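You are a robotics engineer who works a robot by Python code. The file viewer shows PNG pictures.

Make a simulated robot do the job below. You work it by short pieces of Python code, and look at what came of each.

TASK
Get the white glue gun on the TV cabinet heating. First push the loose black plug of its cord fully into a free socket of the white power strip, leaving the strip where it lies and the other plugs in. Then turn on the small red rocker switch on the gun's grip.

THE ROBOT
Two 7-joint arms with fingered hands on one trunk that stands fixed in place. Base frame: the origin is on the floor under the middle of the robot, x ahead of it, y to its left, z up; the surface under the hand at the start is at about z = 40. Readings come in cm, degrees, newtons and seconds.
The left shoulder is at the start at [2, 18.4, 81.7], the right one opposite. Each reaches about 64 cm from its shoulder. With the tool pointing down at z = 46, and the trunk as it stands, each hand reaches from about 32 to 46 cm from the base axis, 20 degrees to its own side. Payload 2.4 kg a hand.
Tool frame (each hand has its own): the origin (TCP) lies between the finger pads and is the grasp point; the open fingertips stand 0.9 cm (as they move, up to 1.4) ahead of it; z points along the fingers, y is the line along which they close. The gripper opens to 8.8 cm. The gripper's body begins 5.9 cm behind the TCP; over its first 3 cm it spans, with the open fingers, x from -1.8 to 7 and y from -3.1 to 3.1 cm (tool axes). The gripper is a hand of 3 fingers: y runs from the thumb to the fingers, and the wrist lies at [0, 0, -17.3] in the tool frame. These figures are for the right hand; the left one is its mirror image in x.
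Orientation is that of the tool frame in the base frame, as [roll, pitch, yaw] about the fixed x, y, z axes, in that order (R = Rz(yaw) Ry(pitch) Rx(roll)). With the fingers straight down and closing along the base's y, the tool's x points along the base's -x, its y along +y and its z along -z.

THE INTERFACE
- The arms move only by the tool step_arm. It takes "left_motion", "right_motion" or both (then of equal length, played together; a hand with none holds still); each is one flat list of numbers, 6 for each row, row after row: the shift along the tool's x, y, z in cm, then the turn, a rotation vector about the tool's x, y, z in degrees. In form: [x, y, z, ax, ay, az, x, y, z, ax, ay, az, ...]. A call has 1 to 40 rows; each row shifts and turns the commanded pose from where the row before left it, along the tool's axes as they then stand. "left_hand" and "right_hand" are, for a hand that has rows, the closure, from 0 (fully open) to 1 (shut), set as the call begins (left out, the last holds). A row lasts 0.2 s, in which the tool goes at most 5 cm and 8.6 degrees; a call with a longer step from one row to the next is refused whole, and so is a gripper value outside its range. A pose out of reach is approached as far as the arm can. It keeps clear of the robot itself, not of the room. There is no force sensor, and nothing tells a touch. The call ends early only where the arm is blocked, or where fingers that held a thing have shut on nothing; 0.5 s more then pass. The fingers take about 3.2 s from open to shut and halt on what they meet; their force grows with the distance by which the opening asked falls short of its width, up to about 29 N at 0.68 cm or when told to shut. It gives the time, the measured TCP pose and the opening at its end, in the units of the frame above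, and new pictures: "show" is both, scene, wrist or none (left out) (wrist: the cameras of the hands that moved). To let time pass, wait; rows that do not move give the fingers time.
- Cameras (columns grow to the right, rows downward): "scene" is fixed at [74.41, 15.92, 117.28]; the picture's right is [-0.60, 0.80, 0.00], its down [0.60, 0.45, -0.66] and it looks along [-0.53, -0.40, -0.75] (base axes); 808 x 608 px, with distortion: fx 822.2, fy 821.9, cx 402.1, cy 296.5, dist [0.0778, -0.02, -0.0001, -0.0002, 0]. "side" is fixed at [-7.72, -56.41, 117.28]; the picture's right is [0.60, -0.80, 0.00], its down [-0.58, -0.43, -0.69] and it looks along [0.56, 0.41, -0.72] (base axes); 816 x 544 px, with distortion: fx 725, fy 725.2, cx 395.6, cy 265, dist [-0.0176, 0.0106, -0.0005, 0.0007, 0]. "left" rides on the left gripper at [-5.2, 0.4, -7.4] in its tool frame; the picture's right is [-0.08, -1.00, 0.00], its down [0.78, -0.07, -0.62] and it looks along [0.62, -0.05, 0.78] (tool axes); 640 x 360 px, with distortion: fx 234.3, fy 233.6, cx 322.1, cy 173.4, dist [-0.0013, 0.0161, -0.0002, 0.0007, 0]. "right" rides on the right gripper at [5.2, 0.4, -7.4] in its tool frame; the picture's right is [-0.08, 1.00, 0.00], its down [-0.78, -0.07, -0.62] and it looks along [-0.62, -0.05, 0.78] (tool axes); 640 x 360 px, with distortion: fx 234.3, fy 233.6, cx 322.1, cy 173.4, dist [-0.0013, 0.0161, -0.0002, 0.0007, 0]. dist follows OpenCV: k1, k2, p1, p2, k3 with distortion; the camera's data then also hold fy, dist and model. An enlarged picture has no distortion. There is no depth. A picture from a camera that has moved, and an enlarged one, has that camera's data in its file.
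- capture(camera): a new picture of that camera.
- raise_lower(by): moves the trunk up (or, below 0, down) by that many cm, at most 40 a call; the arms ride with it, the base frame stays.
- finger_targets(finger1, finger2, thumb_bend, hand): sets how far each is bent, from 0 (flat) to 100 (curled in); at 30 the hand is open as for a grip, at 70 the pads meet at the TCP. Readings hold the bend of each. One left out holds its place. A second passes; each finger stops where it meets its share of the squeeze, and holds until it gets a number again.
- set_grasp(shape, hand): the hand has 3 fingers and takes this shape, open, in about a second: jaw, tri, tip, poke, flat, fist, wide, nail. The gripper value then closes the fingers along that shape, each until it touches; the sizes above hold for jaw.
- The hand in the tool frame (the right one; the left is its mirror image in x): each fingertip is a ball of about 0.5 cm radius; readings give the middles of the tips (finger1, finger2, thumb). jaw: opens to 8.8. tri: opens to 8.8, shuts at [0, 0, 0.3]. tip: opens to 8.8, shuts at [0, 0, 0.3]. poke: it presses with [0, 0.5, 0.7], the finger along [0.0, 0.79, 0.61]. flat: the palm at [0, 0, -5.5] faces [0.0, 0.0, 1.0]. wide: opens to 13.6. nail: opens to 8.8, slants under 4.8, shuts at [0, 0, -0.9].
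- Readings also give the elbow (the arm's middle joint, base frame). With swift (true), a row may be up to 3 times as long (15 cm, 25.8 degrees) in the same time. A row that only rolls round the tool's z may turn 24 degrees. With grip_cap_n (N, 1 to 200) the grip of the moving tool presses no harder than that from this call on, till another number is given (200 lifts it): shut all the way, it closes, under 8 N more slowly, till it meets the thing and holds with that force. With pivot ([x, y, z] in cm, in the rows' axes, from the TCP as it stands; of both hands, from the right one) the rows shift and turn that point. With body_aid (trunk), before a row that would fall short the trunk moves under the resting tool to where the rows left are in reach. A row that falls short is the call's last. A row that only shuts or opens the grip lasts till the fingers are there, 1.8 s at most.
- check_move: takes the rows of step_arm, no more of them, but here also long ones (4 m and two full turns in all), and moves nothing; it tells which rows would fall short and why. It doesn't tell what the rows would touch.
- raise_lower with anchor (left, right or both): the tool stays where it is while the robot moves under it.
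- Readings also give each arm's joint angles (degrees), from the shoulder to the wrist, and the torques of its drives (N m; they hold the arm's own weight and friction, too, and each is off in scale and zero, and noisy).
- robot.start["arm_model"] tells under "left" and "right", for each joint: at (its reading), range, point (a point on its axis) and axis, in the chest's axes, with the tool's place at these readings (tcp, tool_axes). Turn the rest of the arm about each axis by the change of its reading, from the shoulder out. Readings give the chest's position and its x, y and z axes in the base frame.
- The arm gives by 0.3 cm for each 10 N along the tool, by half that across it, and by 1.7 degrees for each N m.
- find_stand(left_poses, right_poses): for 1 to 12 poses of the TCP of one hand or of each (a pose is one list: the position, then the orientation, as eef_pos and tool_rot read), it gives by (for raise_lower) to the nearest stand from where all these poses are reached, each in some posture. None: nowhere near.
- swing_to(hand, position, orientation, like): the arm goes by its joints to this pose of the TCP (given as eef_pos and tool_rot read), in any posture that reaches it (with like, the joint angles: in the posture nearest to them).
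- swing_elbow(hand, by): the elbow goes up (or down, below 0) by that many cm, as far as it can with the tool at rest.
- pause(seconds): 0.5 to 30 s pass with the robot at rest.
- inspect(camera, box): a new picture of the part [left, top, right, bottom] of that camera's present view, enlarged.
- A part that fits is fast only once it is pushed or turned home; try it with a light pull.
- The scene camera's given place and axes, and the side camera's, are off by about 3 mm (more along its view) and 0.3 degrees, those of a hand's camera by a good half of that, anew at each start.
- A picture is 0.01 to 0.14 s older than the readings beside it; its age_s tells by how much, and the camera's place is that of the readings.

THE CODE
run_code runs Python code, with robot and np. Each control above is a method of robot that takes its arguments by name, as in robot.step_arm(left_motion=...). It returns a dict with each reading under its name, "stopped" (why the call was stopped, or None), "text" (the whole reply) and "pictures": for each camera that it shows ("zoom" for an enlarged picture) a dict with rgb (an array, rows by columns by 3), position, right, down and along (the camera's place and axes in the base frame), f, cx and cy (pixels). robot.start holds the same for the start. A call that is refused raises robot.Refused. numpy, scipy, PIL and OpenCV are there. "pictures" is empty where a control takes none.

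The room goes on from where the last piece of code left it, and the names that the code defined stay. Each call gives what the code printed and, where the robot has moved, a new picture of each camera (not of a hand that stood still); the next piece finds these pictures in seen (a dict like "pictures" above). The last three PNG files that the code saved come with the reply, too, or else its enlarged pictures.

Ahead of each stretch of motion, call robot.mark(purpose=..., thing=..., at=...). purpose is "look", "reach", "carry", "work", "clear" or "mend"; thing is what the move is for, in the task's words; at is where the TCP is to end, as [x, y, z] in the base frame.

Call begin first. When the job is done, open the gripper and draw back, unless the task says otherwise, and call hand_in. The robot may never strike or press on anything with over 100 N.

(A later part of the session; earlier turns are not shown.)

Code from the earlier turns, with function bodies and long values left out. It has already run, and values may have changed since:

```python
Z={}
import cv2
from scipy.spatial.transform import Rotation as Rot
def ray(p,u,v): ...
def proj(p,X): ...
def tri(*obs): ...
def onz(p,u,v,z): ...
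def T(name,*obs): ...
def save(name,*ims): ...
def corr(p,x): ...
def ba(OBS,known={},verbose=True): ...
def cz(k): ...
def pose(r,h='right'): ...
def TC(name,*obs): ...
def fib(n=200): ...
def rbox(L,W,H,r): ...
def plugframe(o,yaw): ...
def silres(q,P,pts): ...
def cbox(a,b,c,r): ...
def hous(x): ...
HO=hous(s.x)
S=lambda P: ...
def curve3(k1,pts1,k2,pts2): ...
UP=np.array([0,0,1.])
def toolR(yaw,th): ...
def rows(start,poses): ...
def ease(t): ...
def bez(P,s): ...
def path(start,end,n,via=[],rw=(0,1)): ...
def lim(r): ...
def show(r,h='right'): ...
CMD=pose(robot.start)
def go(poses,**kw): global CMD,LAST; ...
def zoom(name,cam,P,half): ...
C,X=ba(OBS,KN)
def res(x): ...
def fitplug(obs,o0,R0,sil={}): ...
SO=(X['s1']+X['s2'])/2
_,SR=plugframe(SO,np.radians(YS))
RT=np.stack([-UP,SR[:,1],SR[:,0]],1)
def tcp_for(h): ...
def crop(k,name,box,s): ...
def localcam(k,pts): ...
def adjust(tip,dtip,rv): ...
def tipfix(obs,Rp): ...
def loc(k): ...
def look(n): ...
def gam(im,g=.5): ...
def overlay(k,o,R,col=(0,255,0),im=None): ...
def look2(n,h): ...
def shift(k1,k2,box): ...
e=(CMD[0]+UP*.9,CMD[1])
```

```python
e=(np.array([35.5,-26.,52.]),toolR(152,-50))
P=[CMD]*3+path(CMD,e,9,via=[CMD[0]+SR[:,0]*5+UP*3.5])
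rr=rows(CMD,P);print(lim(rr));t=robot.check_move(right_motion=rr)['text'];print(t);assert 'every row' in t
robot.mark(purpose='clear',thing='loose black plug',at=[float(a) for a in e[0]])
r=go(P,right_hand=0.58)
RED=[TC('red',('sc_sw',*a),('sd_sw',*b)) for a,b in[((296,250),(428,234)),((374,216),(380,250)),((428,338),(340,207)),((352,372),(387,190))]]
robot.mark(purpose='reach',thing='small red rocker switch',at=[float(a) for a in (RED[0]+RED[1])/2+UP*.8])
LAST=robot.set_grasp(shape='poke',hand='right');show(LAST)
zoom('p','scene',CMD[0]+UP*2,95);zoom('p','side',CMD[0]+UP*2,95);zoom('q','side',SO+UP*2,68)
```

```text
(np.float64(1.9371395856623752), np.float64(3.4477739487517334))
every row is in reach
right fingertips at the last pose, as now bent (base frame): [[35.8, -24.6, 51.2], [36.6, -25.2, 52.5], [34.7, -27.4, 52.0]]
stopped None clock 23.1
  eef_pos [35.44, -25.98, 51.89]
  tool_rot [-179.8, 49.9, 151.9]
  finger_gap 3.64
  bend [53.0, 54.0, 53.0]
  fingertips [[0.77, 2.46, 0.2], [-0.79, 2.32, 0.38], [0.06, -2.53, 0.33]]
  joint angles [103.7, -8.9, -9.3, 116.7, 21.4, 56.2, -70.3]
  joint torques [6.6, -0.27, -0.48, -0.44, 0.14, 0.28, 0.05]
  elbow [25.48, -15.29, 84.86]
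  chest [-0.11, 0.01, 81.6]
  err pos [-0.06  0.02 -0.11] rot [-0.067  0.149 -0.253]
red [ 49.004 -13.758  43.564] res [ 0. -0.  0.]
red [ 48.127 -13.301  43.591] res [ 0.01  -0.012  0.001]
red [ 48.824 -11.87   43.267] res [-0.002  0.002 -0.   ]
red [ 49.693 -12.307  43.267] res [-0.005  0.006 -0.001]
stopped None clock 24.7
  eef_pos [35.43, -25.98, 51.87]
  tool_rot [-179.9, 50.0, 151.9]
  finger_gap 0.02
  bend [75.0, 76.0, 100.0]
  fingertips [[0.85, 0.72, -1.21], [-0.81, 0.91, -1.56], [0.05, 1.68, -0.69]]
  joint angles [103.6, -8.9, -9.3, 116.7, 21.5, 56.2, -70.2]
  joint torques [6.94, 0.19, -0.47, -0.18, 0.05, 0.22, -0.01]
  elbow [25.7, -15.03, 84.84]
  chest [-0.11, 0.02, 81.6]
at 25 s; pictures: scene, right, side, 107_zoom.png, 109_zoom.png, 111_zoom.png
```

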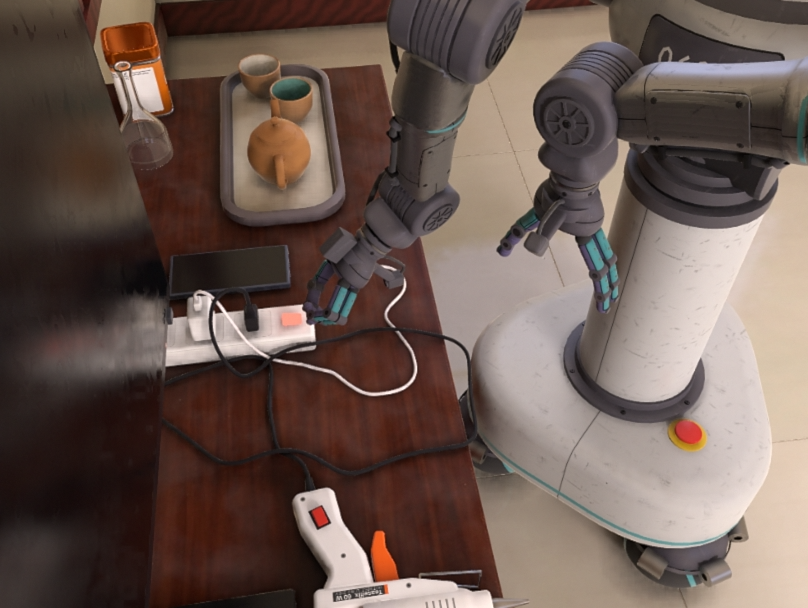

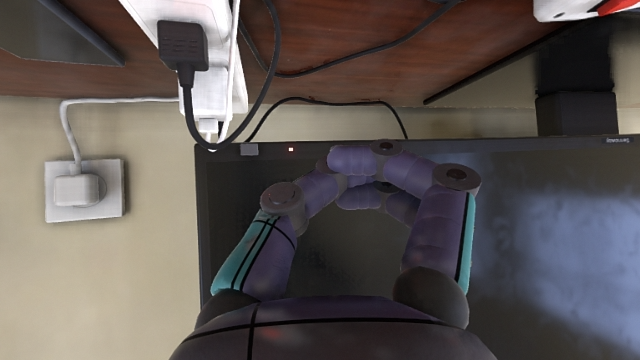

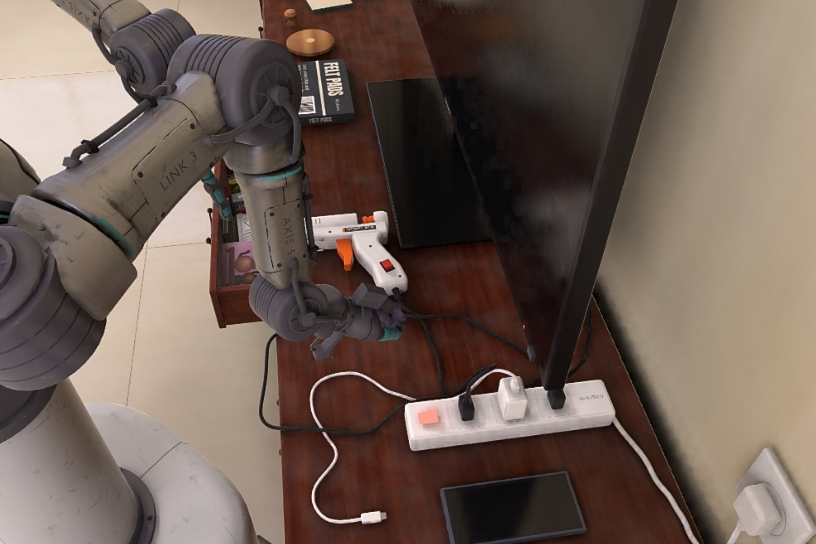

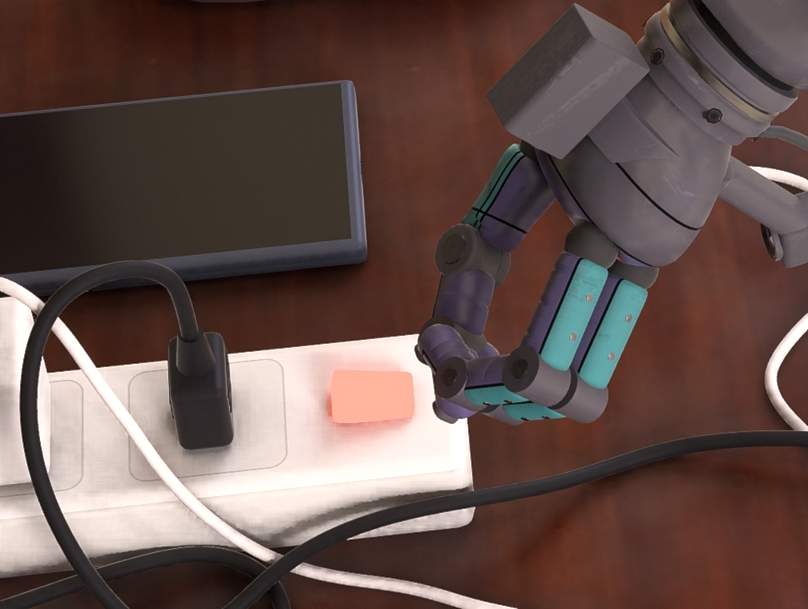

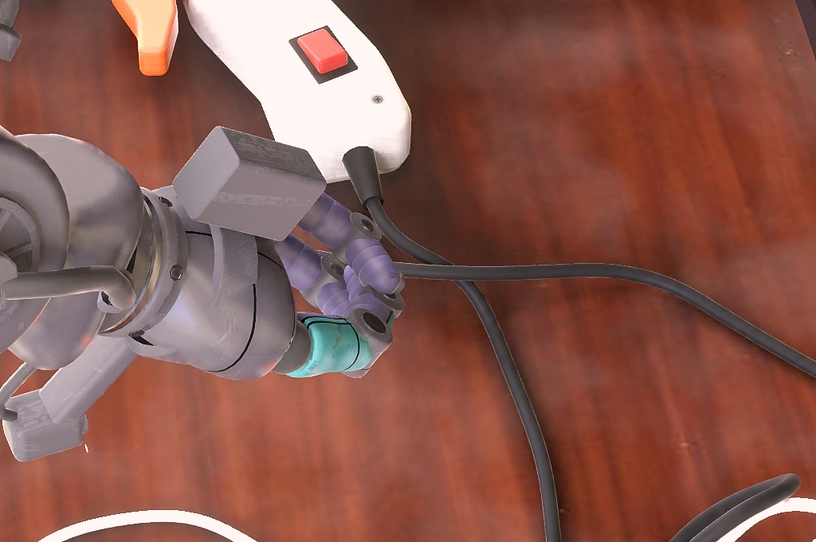

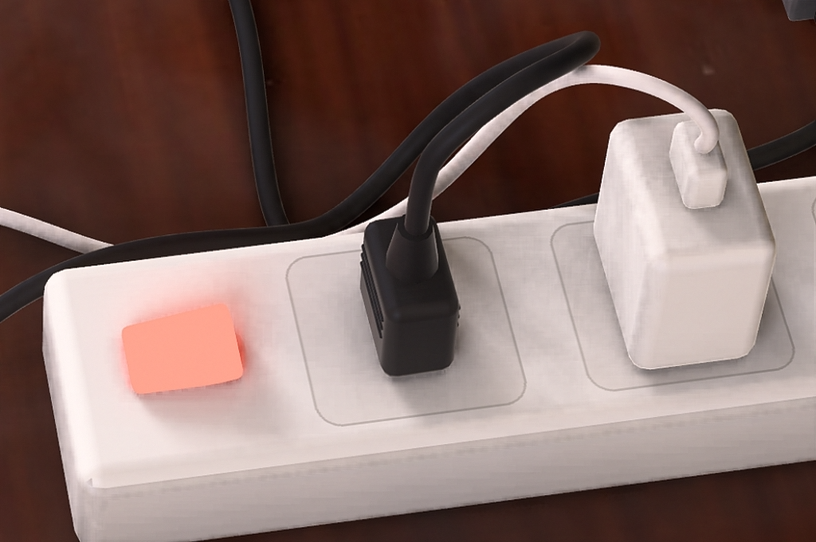

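```python
print(LAST['text'])
p,R=pose(LAST)
zoom('p','right',p+R@[0,.5,-1],150);zoom('p2','scene',p+R@[0,.5,-1.5],50);zoom('p2','side',p+R@[0,.5,-1.5],50)
for k in['r_p','sc_p2','sd_p2']:
    q=cz(k);im=gam(q['rgb'],.7)
    for t,col in zip(LAST['right_fingertips'],[(255,0,0),(0,255,0),(255,255,0)]):
        P=p+R@t;uv=proj(q,P)[0];rad=.5*q['f']/((P-q['position'])@q['along'])
        cv2.circle(im,tuple(int(a) for a in uv),int(rad),col,1)
    save(k+'.png',im)
```

```text
clock: 24.7
left_eef_pos: [27.51, -2.62, 65.85]
left_tool_rot: [-180.0, 0.0, -179.9]
left_finger_gap: 8.8
left_shape: jaw
left_bend: [30.0, 30.0, 30.0]
left_fingertips: [[-0.88, 4.88, 0.23], [0.81, 4.87, 0.38], [0.04, -5.01, 0.31]]
left_joint angles: [111.0, 6.0, 71.8, 101.9, 108.2, 71.1, -0.5]
left_joint torques: [6.91, 0.67, 2.42, -0.2, -0.04, -0.07, 0.09]
left_elbow: [24.81, 18.54, 89.72]
right_eef_pos: [35.43, -25.98, 51.87]
right_tool_rot: [-179.9, 50.0, 151.9]
right_finger_gap: 0.02
right_shape: poke
right_bend: [75.0, 76.0, 100.0]
right_fingertips: [[0.85, 0.72, -1.21], [-0.81, 0.91, -1.56], [0.05, 1.68, -0.69]]
right_joint angles: [103.6, -8.9, -9.3, 116.7, 21.5, 56.2, -70.2]
right_joint torques: [6.94, 0.19, -0.47, -0.18, 0.05, 0.22, -0.01]
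right_elbow: [25.7, -15.03, 84.84]
trunk travel left (down, up): [-3.0, 80.0]
chest position: [-0.11, 0.02, 81.6]
chest axes: [[1.0, 0.0, -0.0003], [0.0, 1.0, 0.0], [0.0003, 0.0, 1.0]]
at 25 s; pictures: r_p.png, sc_p2.png, sd_p2.png
```

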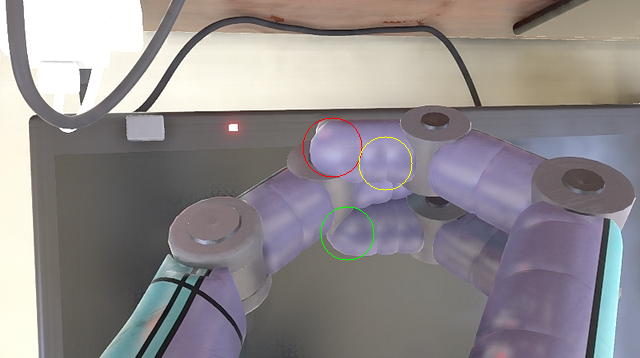

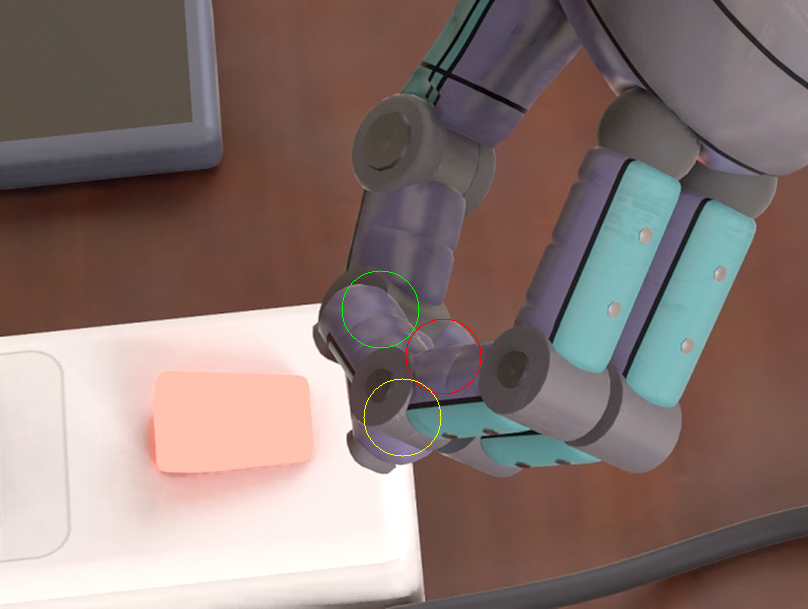

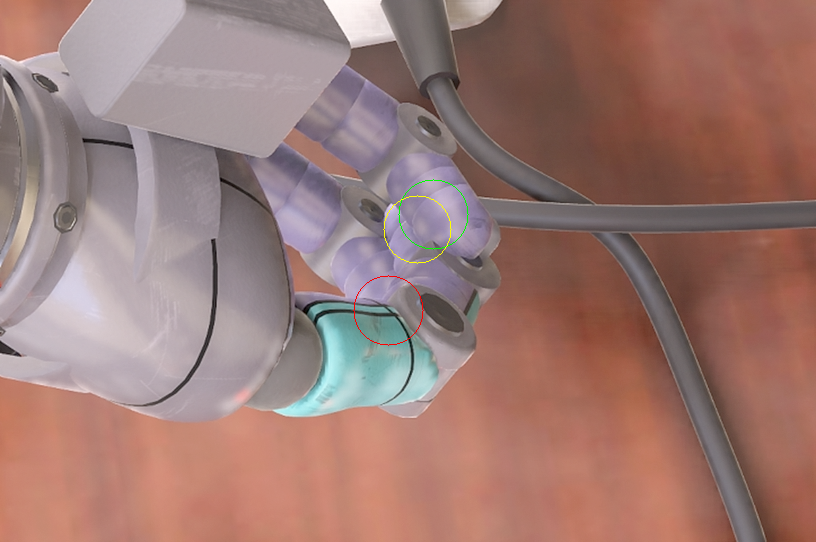

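```python
LAST=robot.finger_targets(hand='right',thumb_bend=62,finger1=90,finger2=90);show(LAST)
p,R=pose(LAST)
tt=p+R@LAST['right_fingertips'][2]
zoom('t','right',tt,120);zoom('t','scene',tt,50);zoom('t','side',tt,50)
def tips(ks):
    p,R=pose(LAST)
    for k in ks:
        q=cz(k);im=gam(q['rgb'],.7)
        for t,col in zip(LAST['right_fingertips'],[(255,0,0),(0,255,0),(255,255,0)]):
            P=p+R@t;uv=proj(q,P)[0];rad=.5*q['f']/((P-q['position'])@q['along'])
            cv2.circle(im,tuple(int(a) for a in uv),int(rad),col,1)
        save(k+'.png',im)
tips(['r_t','sc_t','sd_t'])
```

```text
stopped None clock 25.8
  eef_pos [35.44, -25.98, 51.87]
  tool_rot [-179.9, 50.0, 151.9]
  finger_gap 0.47
  bend [90.0, 90.0, 64.0]
  fingertips [[0.79, -1.21, -1.7], [-0.8, -1.22, -1.69], [0.05, -1.15, 0.13]]
  joint angles [103.6, -8.9, -9.3, 116.7, 21.5, 56.2, -70.2]
  joint torques [6.97, 0.18, -0.54, -0.15, 0.06, 0.2, -0.01]
  elbow [25.7, -15.03, 84.84]
  chest [-0.11, 0.02, 81.6]
at 26 s; pictures: scene, right, side, r_t.png, sc_t.png, sd_t.png
```

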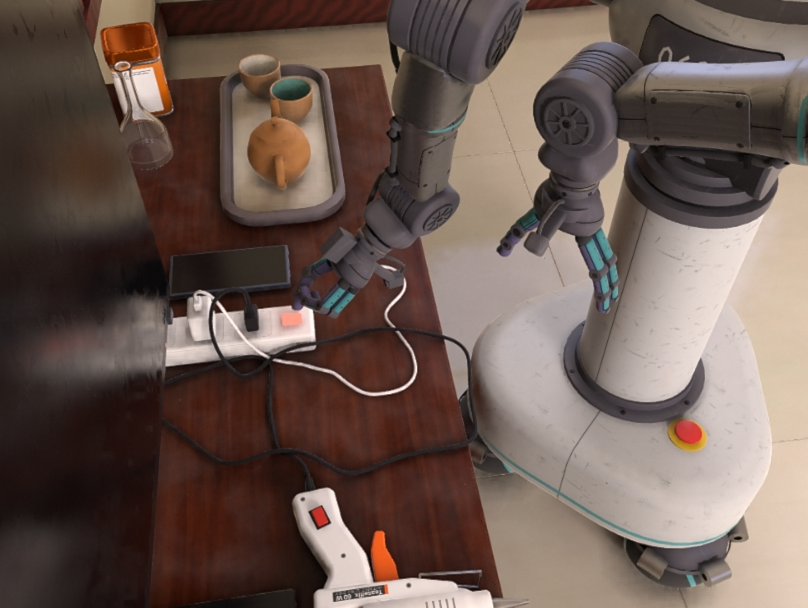

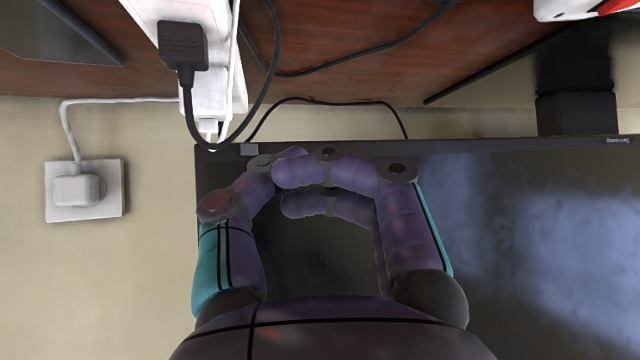

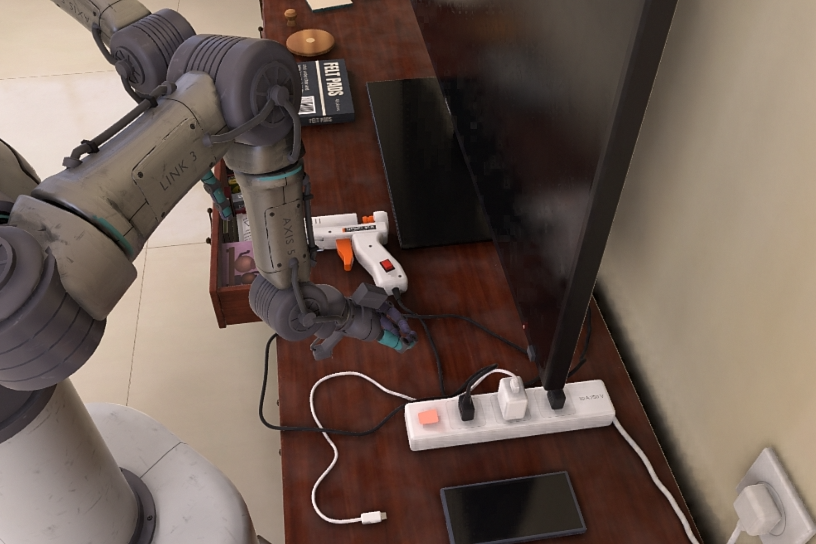

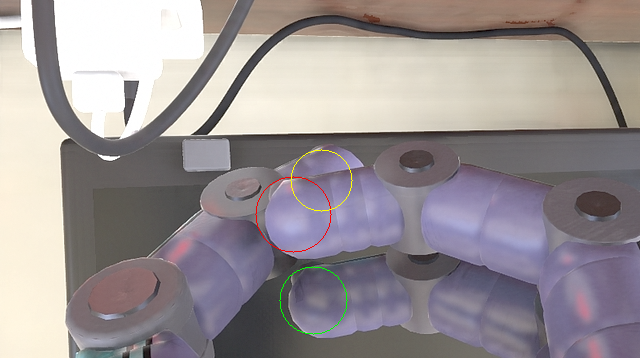

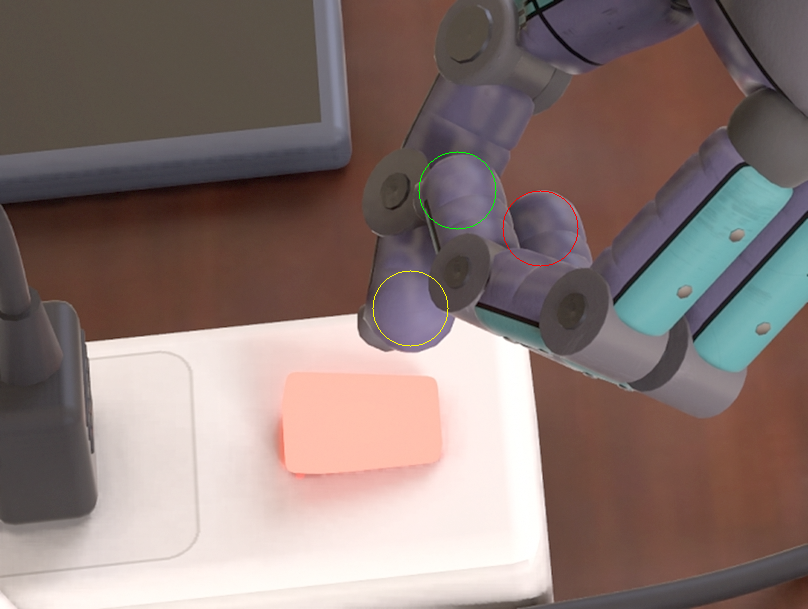

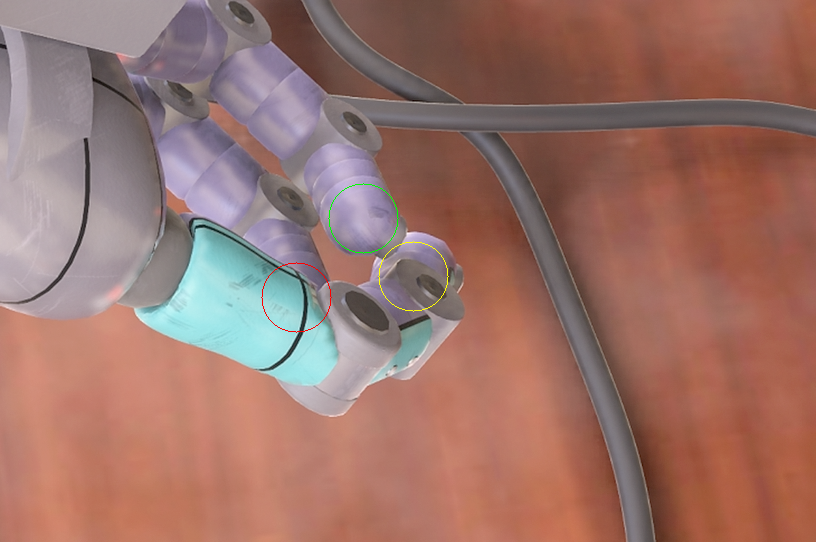

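```python
p,R=pose(LAST)
for n,o in {'ball':[('sc_t',411,311),('sd_t',416,269),('r_t',327,181)],'nail':[('sc_t',374,331),('sd_t',455,275)],'dip':[('sc_t',395,189),('sd_t',431,286)],'f2dip':[('sc_t',456,270),('sd_t',354,121)],'f2pip':[('sc_t',570,310),('sd_t',241,12)]}.items():
    print(R.T@(TC(n,*o)-p))
TB=np.array([0,-1.08,.2])
dn=np.array([.45,.09,0]);dn[2]=np.sqrt(1-dn@dn)
az=np.radians(3);zz=np.array([np.cos(az)*np.hypot(*dn[:2]),np.sin(az)*np.hypot(*dn[:2]),-dn[2]])
Rs=Rot.align_vectors([zz,-UP],[[0,0,1],dn])[0].as_matrix();print(Rs)
hi=(RED[0]+RED[1])/2;lo=(RED[2]+RED[3])/2;ax=(lo-hi)/np.linalg.norm(lo-hi)
PP=hi+ax*.36
ps=PP+UP*.6-Rs@TB
e=(ps+UP*.9,Rs)
P=path(CMD,e,12,via=[e[0]+UP*6],rw=(0,.9))
rr=rows(CMD,P+[(ps-UP*1,Rs)]);print(lim(rr),ps);t=robot.check_move(right_motion=rr)['text'];print(t);assert 'every row' in t
robot.mark(purpose='reach',thing='small red rocker switch',at=[float(a) for a in ps])
r=go(P)
zoom('u','right',PP+UP*.5,110);zoom('u','scene',PP+UP*1,50);zoom('u','side',PP+UP*1,50)
tips(['r_u','sc_u','sd_u'])
```

```text
ball [ 35.028 -26.984  51.779] res [ 0.025 -0.011 -0.007]
[-0.001 -1.079  0.144]
nail [ 35.426 -27.35   51.521] res [ 0.039 -0.044  0.006]
[-0.139 -1.214  0.712]
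dip [ 34.214 -27.827  52.877] res [ 0.006 -0.007  0.001]
[-0.636 -2.208 -0.806]
f2dip [ 35.365 -25.652  53.813] res [ 0.003 -0.004  0.   ]
[-1.347  0.251 -1.418]
f2pip [ 35.5   -23.563  54.604] res [ 0.002 -0.002  0.   ]
[-1.397  2.156 -2.593]
[[-0.86  -0.225  0.458]
 [-0.241  0.97   0.024]
 [-0.45  -0.09  -0.888]]
(np.float64(3.111727467836665), np.float64(6.40298489313567)) [ 48.384 -12.168  44.189]
every row is in reach
right fingertips at the last pose, as now bent (base frame): [[47.1, -13.5, 44.5], [48.5, -13.1, 45.2], [48.6, -13.2, 43.2]]
stopped None clock 28.5
  eef_pos [48.22, -12.04, 45.02]
  tool_rot [-174.4, 26.6, -164.6]
  finger_gap 0.5
  bend [90.0, 90.0, 64.0]
  fingertips [[0.79, -1.21, -1.7], [-0.8, -1.22, -1.69], [0.01, -1.25, 0.05]]
  joint angles [83.7, -12.4, -9.8, 47.3, 16.5, -10.1, -104.3]
  joint torques [8.25, 0.19, -0.05, -2.09, -0.05, 0.09, -0.03]
  elbow [25.28, -13.83, 76.47]
  chest [-0.1, 0.01, 81.55]
  err pos [-0.164  0.128 -0.069] rot [ 0.12   0.183 -0.203]
at 28 s; pictures: scene, right, side, r_u.png, sc_u.png, sd_u.png
```

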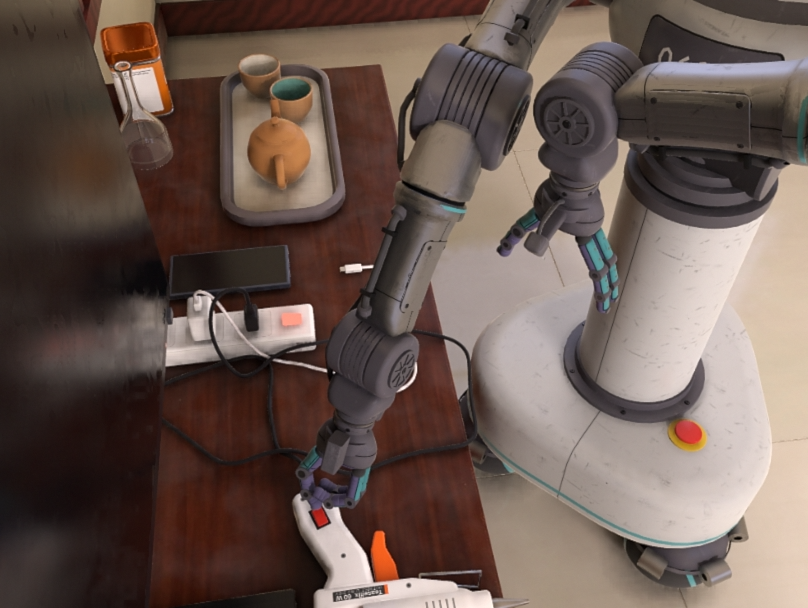

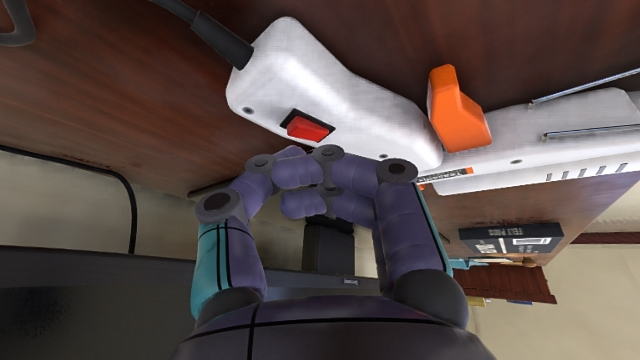

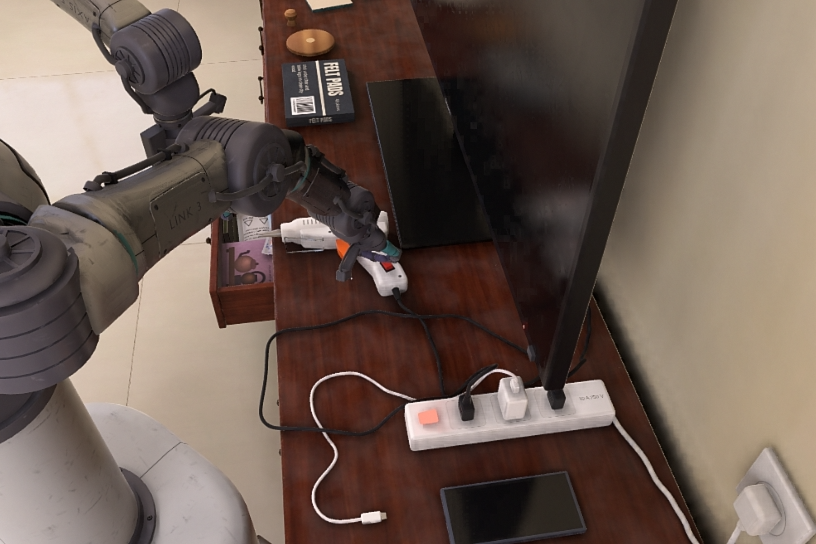

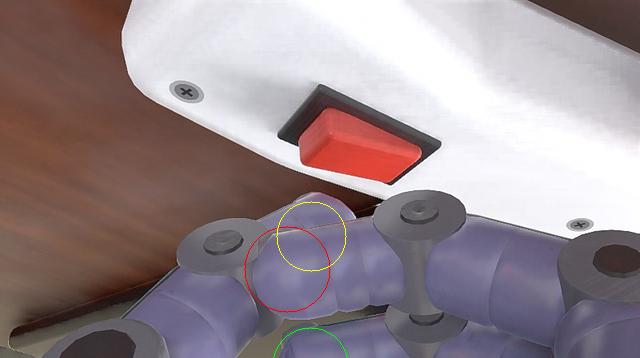

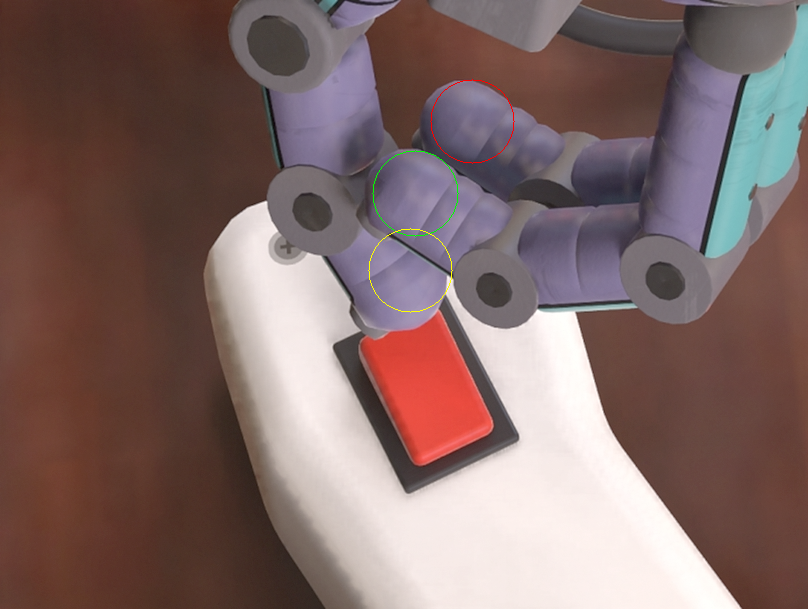

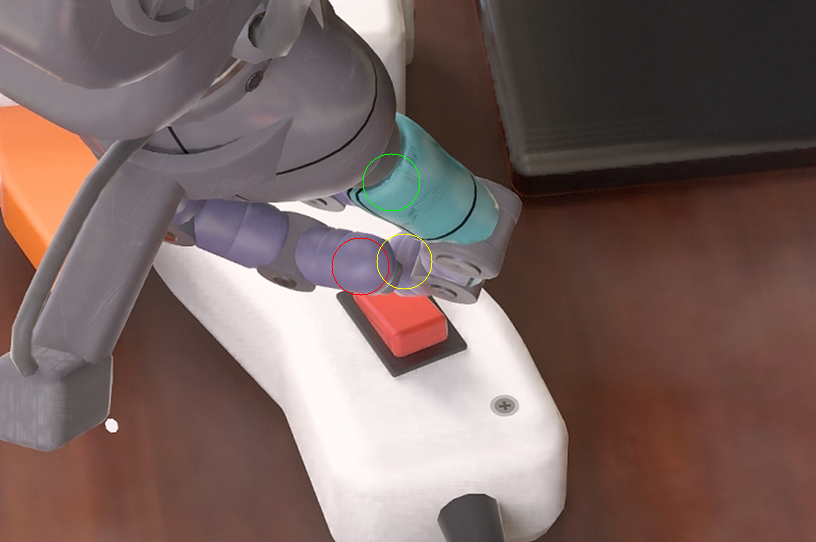

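```python
BZ=[TC('bz',('sc_sw',*a),('sd_sw',*b)) for a,b in[((268,257),(449,261)),((380,205),(380,289)),((455,349),(323,210)),((342,403),(395,184))]]
localcam('r_u',[(S(X['scr1']),(186,92)),(S(X['scr2']),(580,225)),(S(BZ[0]),(278,136)),(S(BZ[2]),(441,144)),(S(BZ[3]),(390,184))])
B=TC('ball',('r_uL',316,228),('sc_u',399,287))
ah=np.array([ax[0],ax[1],0]);ah/=np.linalg.norm(ah);W=np.stack([ah,np.cross(UP,ah),UP],1)
print('ball rel. raised edge (along, across, up)',W.T@(B-hi))
p,R=pose(LAST);print('by readings',W.T@(p+R@TB-hi))
for d in([.3,-.05,.62],[-.3,-.05,.62]):print('nail',W.T@(B+R@d-hi))
```

```text
bz [ 49.092 -14.177  43.035] res [-0.003  0.003 -0.   ]
bz [ 47.771 -13.563  43.022] res [ 0.01  -0.012  0.001]
bz [ 48.688 -11.576  43.119] res [-0.003  0.003 -0.   ]
bz [ 50.02  -12.221  43.102] res [ 0.007 -0.008  0.001]
r_u shift [-0.161  0.07  -0.047] px res [ 0.625 -1.399 -0.728 -0.311 -1.24  -0.962  0.79   2.173  0.183  0.41 ]
ball [ 48.667 -13.352  44.828] res [-0.004  0.026 -0.009]
ball rel. raised edge (along, across, up) [ 0.204 -0.014  1.25 ]
by readings [0.396 0.206 1.359]
nail [ 0.125 -0.091  0.568]
nail [ 0.477 -0.496  0.837]
at 28 s; pictures: none, as the robot has not moved
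```

```python
e=(CMD[0]+W@[.15,.04,-1.02],CMD[1])
robot.mark(purpose='work',thing='small red rocker switch',at=[float(a) for a in e[0]])
r=go(path(CMD,e,5,via=[e[0]+UP*.7]))
zoom('v','right',PP+UP*.2,110);zoom('v','scene',PP+UP*1,50);zoom('v','side',PP+UP*1,50)
```

```text
stopped None clock 29.9
  eef_pos [48.38, -11.89, 43.95]
  tool_rot [-174.4, 26.7, -164.6]
  finger_gap 0.02
  bend [90.0, 90.0, 61.0]
  fingertips [[0.79, -1.21, -1.7], [-0.8, -1.22, -1.69], [0.01, -0.78, -0.46]]
  joint angles [79.8, -12.6, -11.9, 41.9, 16.5, -11.8, -102.7]
  joint torques [8.02, 0.4, 0.05, -2.22, 0.0, 0.12, -0.04]
  elbow [24.59, -13.69, 75.2]
  chest [-0.1, 0.02, 81.55]
  err pos [-0.033  0.126 -0.119] rot [ 0.147  0.086 -0.203]
at 30 s; pictures: scene, right, side, 138_zoom.png, 140_zoom.png, 142_zoom.png
```

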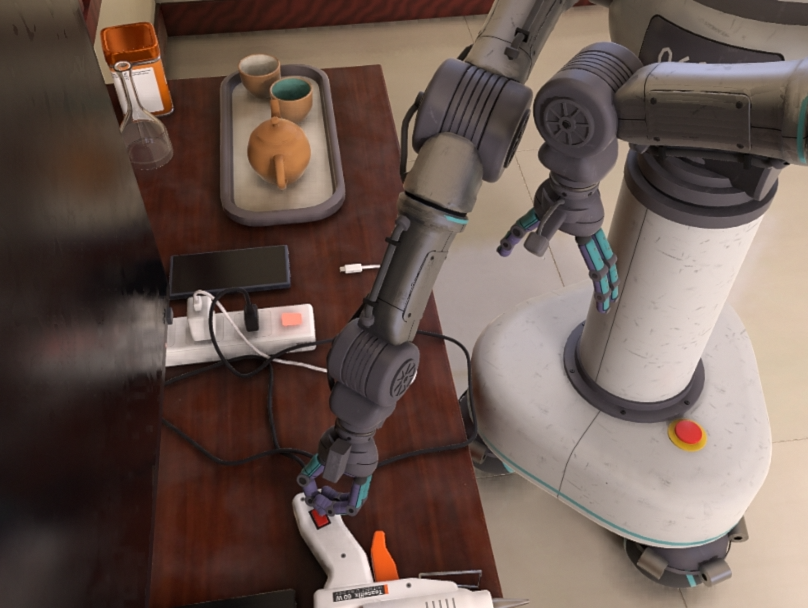

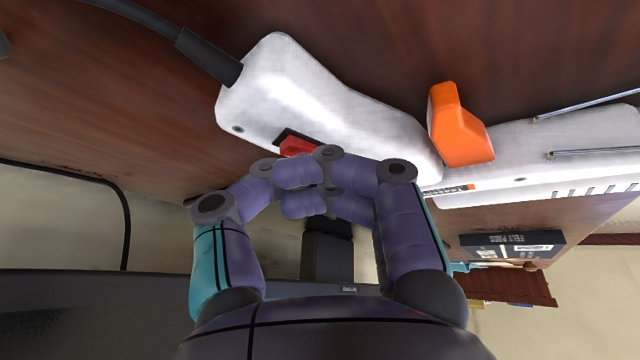

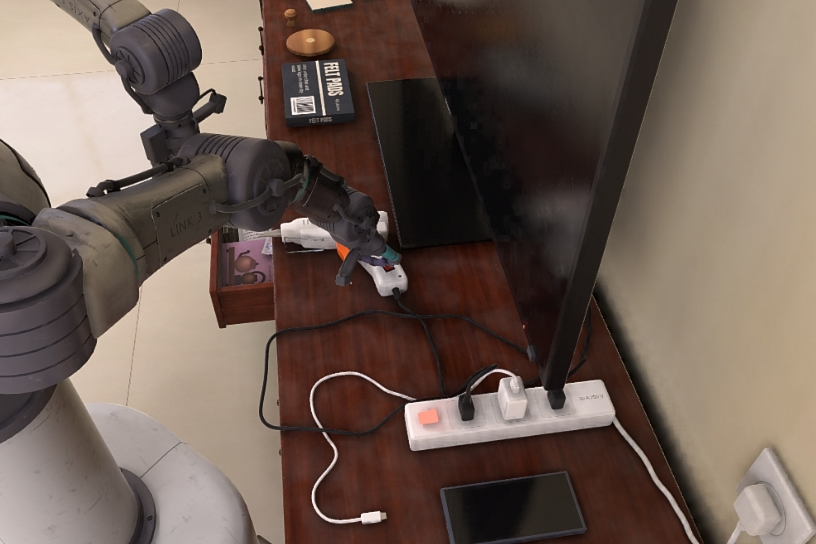

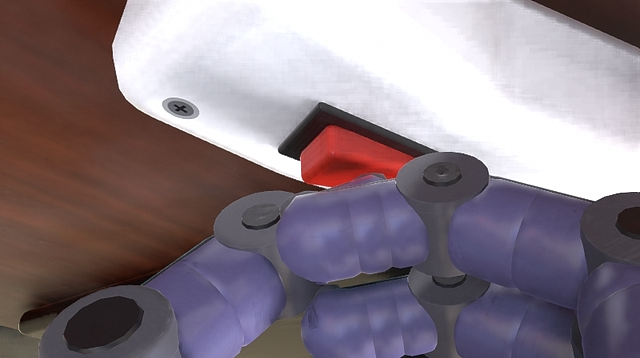

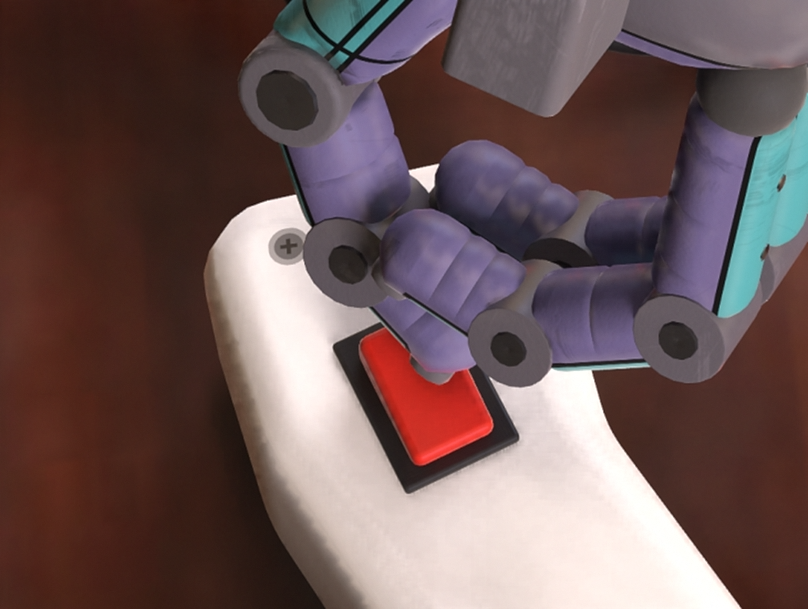

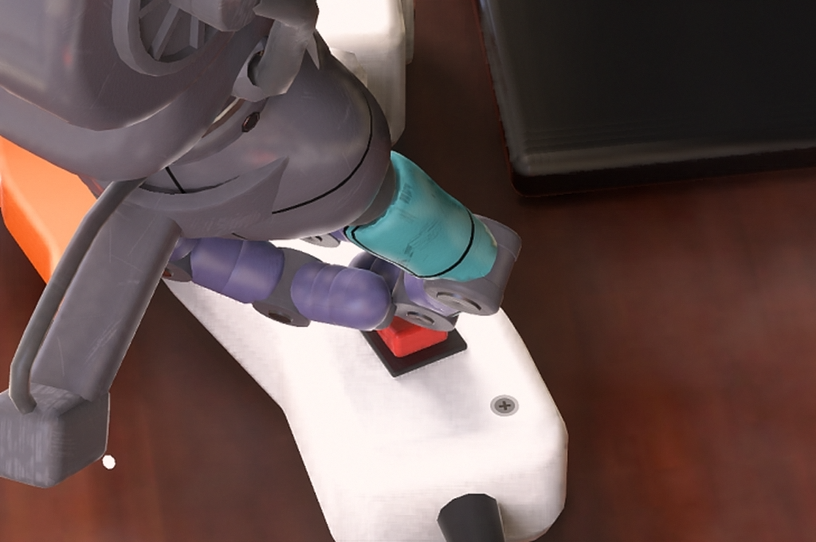

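```python
AM=robot.start['arm_model']['right']
def fk(q):
    Rr=np.eye(3);t=np.zeros(3);ps=[];as_=[]
    for i in range(7):
        a=np.array(AM['axis'][i]);pt=np.array(AM['point'][i])
        ps.append(Rr@pt+t);as_.append(Rr@a)
        Q=Rot.from_rotvec(a*np.radians(q[i]-AM['at'][i])).as_matrix()
        t=t+Rr@(pt-Q@pt);Rr=Rr@Q
    tcp=Rr@AM['tcp']+t
    J=np.array([np.cross(a,tcp-p_)/100 for a,p_ in zip(as_,ps)])
    return tcp,Rr@np.array(AM['tool_axes']).T,J
def force(q,t1,t0):
    _,R,J=fk(q);w=np.array([1/.4,1/.4,1/.2,1/.2,1/.07,1/.07,1/.07])
    d=np.array(t1)-t0;F=np.linalg.lstsq(-J*w[:,None],d*w,rcond=None)[0];print('F base',F,'tool',R.T@F,'res',d+J@F)
force([73.1,-4.5,-19.0,85.2,39.3,63.3,-66.5],[0.38,-1.82,3.04,0.87,-1.44,-2.94,0.05],[6.7,0.5,-0.87,-0.33,0.16,0.2,-0.04])
force([74.3,-4.7,-19.1,86.8,38.9,63.3,-66.1],[1.59,-0.99,2.15,0.13,-1.06,-2.07,0.03],[6.7,0.5,-0.87,-0.33,0.16,0.2,-0.04])
force([81.2,3.1,6.1,54.3,13.3,-47.3,-61.8],[6.99,1.06,-0.04,-1.68,-0.16,0.35,0.01],[7.86,0.65,0.41,-1.11,0.0,-0.02,-0.05])
force(LAST['right_joint angles'],LAST['right_joint torques'],[8.25,0.19,-0.05,-2.09,-0.05,0.09,-0.03])
```

```text
F base [-2.013 -1.113 22.675] tool [-20.463  -2.015  -9.83 ] res [ 0.384 -0.475 -0.304  0.274 -0.052 -0.031  0.09 ]
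F base [-2.282 -0.546 17.229] tool [-15.217  -1.832  -8.21 ] res [-0.284 -0.154 -0.094 -0.004 -0.008  0.01   0.07 ]
F base [-1.236  0.97   2.837] tool [ 2.613 -0.109 -1.917] res [-0.511 -0.018  0.035 -0.301 -0.015 -0.038  0.06 ]
F base [-0.822 -0.252  1.012] tool [ 0.313 -0.15  -1.282] res [-0.07   0.277  0.048 -0.094  0.042 -0.017 -0.01 ]
at 30 s; pictures: none, as the robot has not moved
```

```python
FB=np.array([.8,4.9,.35])
dn=np.array([.766,-.08,0]);dn[2]=np.sqrt(1-dn@dn)
az=np.radians(0);zz=np.array([np.cos(az)*np.hypot(*dn[:2]),np.sin(az)*np.hypot(*dn[:2]),-dn[2]])
Rs=Rot.align_vectors([zz,-UP],[[0,0,1],dn])[0].as_matrix();print(Rs)
PP=hi+ax*.25
ps=PP+UP*.5-Rs@FB+W@[.1,.1,.1]
e=(ps+UP*1.2,Rs)
print('thumb at press',ps+Rs@[0,-5,.33]-UP*.9,'housing low',(HO@Rs.T+ps).min(0),(HO@Rs.T+ps).max(0))
P=path(CMD,e,8,via=[CMD[0]+UP*3.5],rw=(.15,1))
rr=rows(CMD,P+[(ps-UP*1,Rs)]);print(lim(rr),ps);t=robot.check_move(right_motion=rr)['text'];print(t);assert 'every row' in t
robot.mark(purpose='mend',thing='small red rocker switch',at=[float(a) for a in e[0]])
r=go(P)
LAST=robot.set_grasp(shape='jaw',hand='right');show(LAST)
zoom('w','right',PP+UP*.8,100);zoom('w','scene',PP+UP*1,50);zoom('w','side',PP+UP*1,50)
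tips(['r_w','sc_w','sd_w'])
```

```text
[[-0.634  0.066  0.77 ]
 [ 0.104  0.995  0.   ]
 [-0.766  0.08  -0.638]]
thumb at press [ 48.461 -23.105  43.063] housing low [ 37.262 -17.868  44.69 ] [ 39.36  -16.207  46.15 ]
(np.float64(2.2000000000000024), np.float64(6.621555260412808)) [ 48.538 -18.132  44.574]
every row is in reach
right fingertips at the last pose, as now bent (base frame): [[46.5, -19.2, 43.9], [47.6, -19.3, 45.2], [48.0, -18.9, 43.8]]
stopped None clock 31.9
  eef_pos [48.4, -18.03, 45.51]
  tool_rot [173.2, 49.8, 170.8]
  finger_gap 0.56
  bend [90.0, 90.0, 41.0]
  fingertips [[0.79, -1.21, -1.7], [-0.8, -1.22, -1.69], [0.02, -1.35, 0.17]]
  joint angles [84.3, 6.0, 11.0, 66.4, 2.9, 31.9, -98.9]
  joint torques [8.38, 0.29, 0.4, -1.31, 0.0, 0.2, -0.02]
  elbow [25.46, -20.29, 76.58]
  chest [-0.11, 0.02, 81.55]
  err pos [-0.138  0.102 -0.264] rot [-0.19   0.23  -0.168]
stopped None clock 32.8
  eef_pos [48.41, -18.02, 45.53]
  tool_rot [173.3, 49.8, 170.9]
  finger_gap 8.72
  bend [34.0, 33.0, 27.0]
  fingertips [[0.82, 4.56, 0.49], [-0.85, 4.6, 0.49], [0.05, -4.9, 0.35]]
  joint angles [84.3, 5.9, 10.9, 66.4, 2.9, 31.9, -99.0]
  joint torques [8.2, 0.16, 0.57, -1.42, -0.03, 0.22, 0.0]
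  elbow [25.46, -20.29, 76.58]
  chest [-0.1, 0.02, 81.55]
at 33 s; pictures: scene, right, side, r_w.png, sc_w.png, sd_w.png
```

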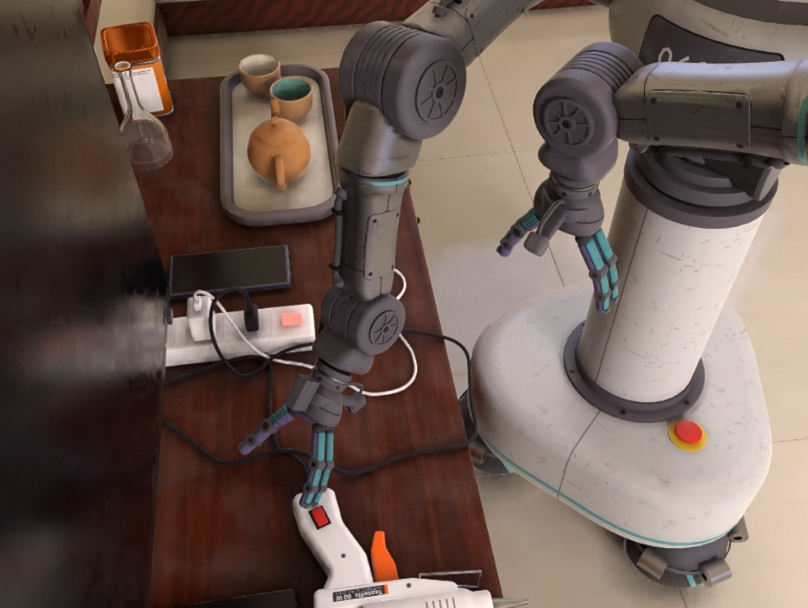

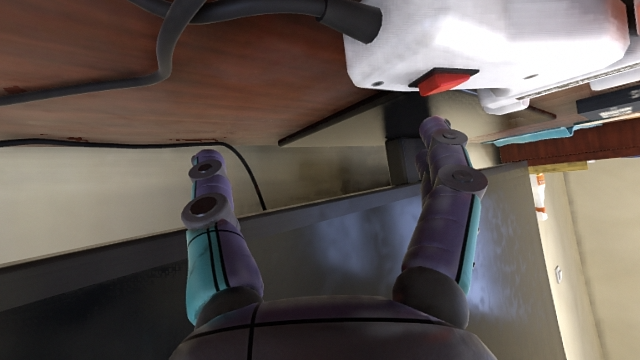

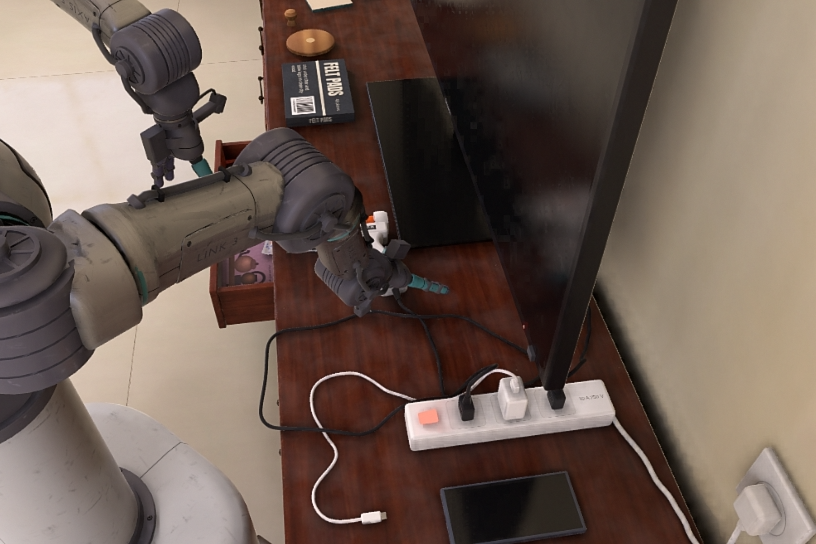

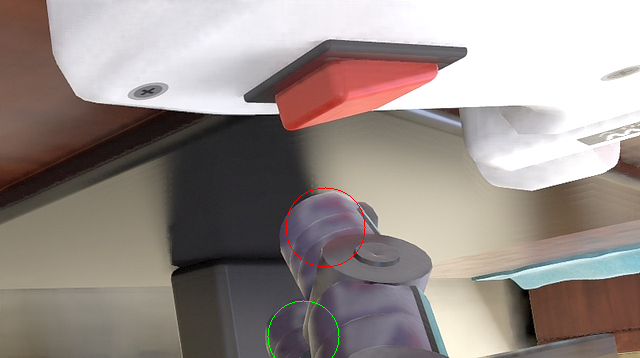

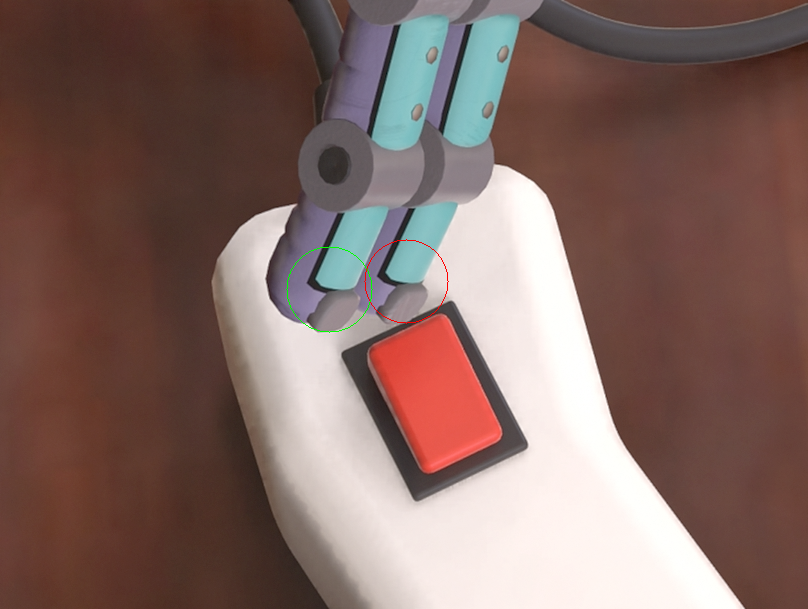

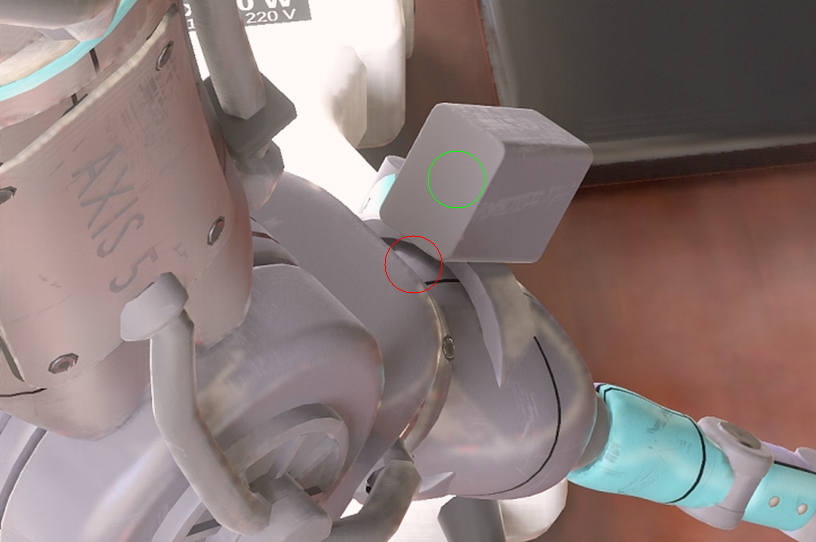

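```python
localcam('r_w',[(S(X['scr1']),(148,91)),(S(X['scr2']),(622,74)),(S(BZ[0]),(244,99)),(S(BZ[2]),(467,55))])
print('bezel px',proj(cz('sc_w'),np.array(BZ)))
B=TC('ball',('r_wL',320,231),('sc_w',386,276))
print('ball rel. raised edge (along, across, up)',W.T@(B-hi))
p,R=pose(LAST);print('by readings',W.T@(p+R@LAST['right_fingertips'][0]-hi))
print('nail',W.T@(TC('nail',('r_wL',368,216),('sc_w',402,303))-hi))
```

```text
r_w shift [-0.12   0.129  0.05 ] px res [-0.146 -0.359 -0.248  0.087 -0.671  0.404  0.868 -0.32 ]
bezel px [[341.314 352.955]
 [451.658 301.019]
 [528.32  444.965]
 [414.09  499.029]]
ball [ 48.692 -13.614  45.   ] res [ 0.    -0.001  0.   ]
ball rel. raised edge (along, across, up) [-0.021 -0.15   1.422]
by readings [0.12  0.044 1.355]
nail [ 48.776 -13.13   44.931] res [ 0.055 -0.121  0.029]
nail [ 0.451 -0.016  1.353]
at 33 s; pictures: none, as the robot has not moved
```

```python
e=(CMD[0]+W@[.34,.15,-1.3],CMD[1])
robot.mark(purpose='work',thing='small red rocker switch',at=[float(a) for a in e[0]])
t0=LAST['right_joint torques']
r=go(path(CMD,e,6,via=[e[0]+UP*1.0,e[0]+UP*.6]))
force(LAST['right_joint angles'],LAST['right_joint torques'],t0)
zoom('x','right',PP+UP*.3,100);zoom('x','scene',PP+UP*1,50)
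```

```text
stopped None clock 34.4
  eef_pos [48.47, -17.72, 44.48]
  tool_rot [173.3, 49.8, 170.8]
  finger_gap 8.71
  bend [30.0, 30.0, 31.0]
  fingertips [[0.75, 4.92, 0.29], [-0.84, 4.81, 0.31], [0.03, -5.1, 0.28]]
  joint angles [80.7, 4.9, 10.9, 61.5, 3.2, 30.7, -98.7]
  joint torques [7.55, -0.17, 0.54, -1.55, -0.05, 0.14, 0.01]
  elbow [24.83, -20.07, 75.46]
  chest [-0.11, 0.02, 81.55]
  err pos [-0.08   0.04   0.006] rot [-0.254  0.24  -0.244]
F base [-2.843 -0.3    3.135] tool [-0.614 -0.258 -4.19 ] res [-0.251 -0.198 -0.065  0.008 -0.006  0.032  0.01 ]
at 34 s; pictures: scene, right, side, 156_zoom.png, 158_zoom.png
```

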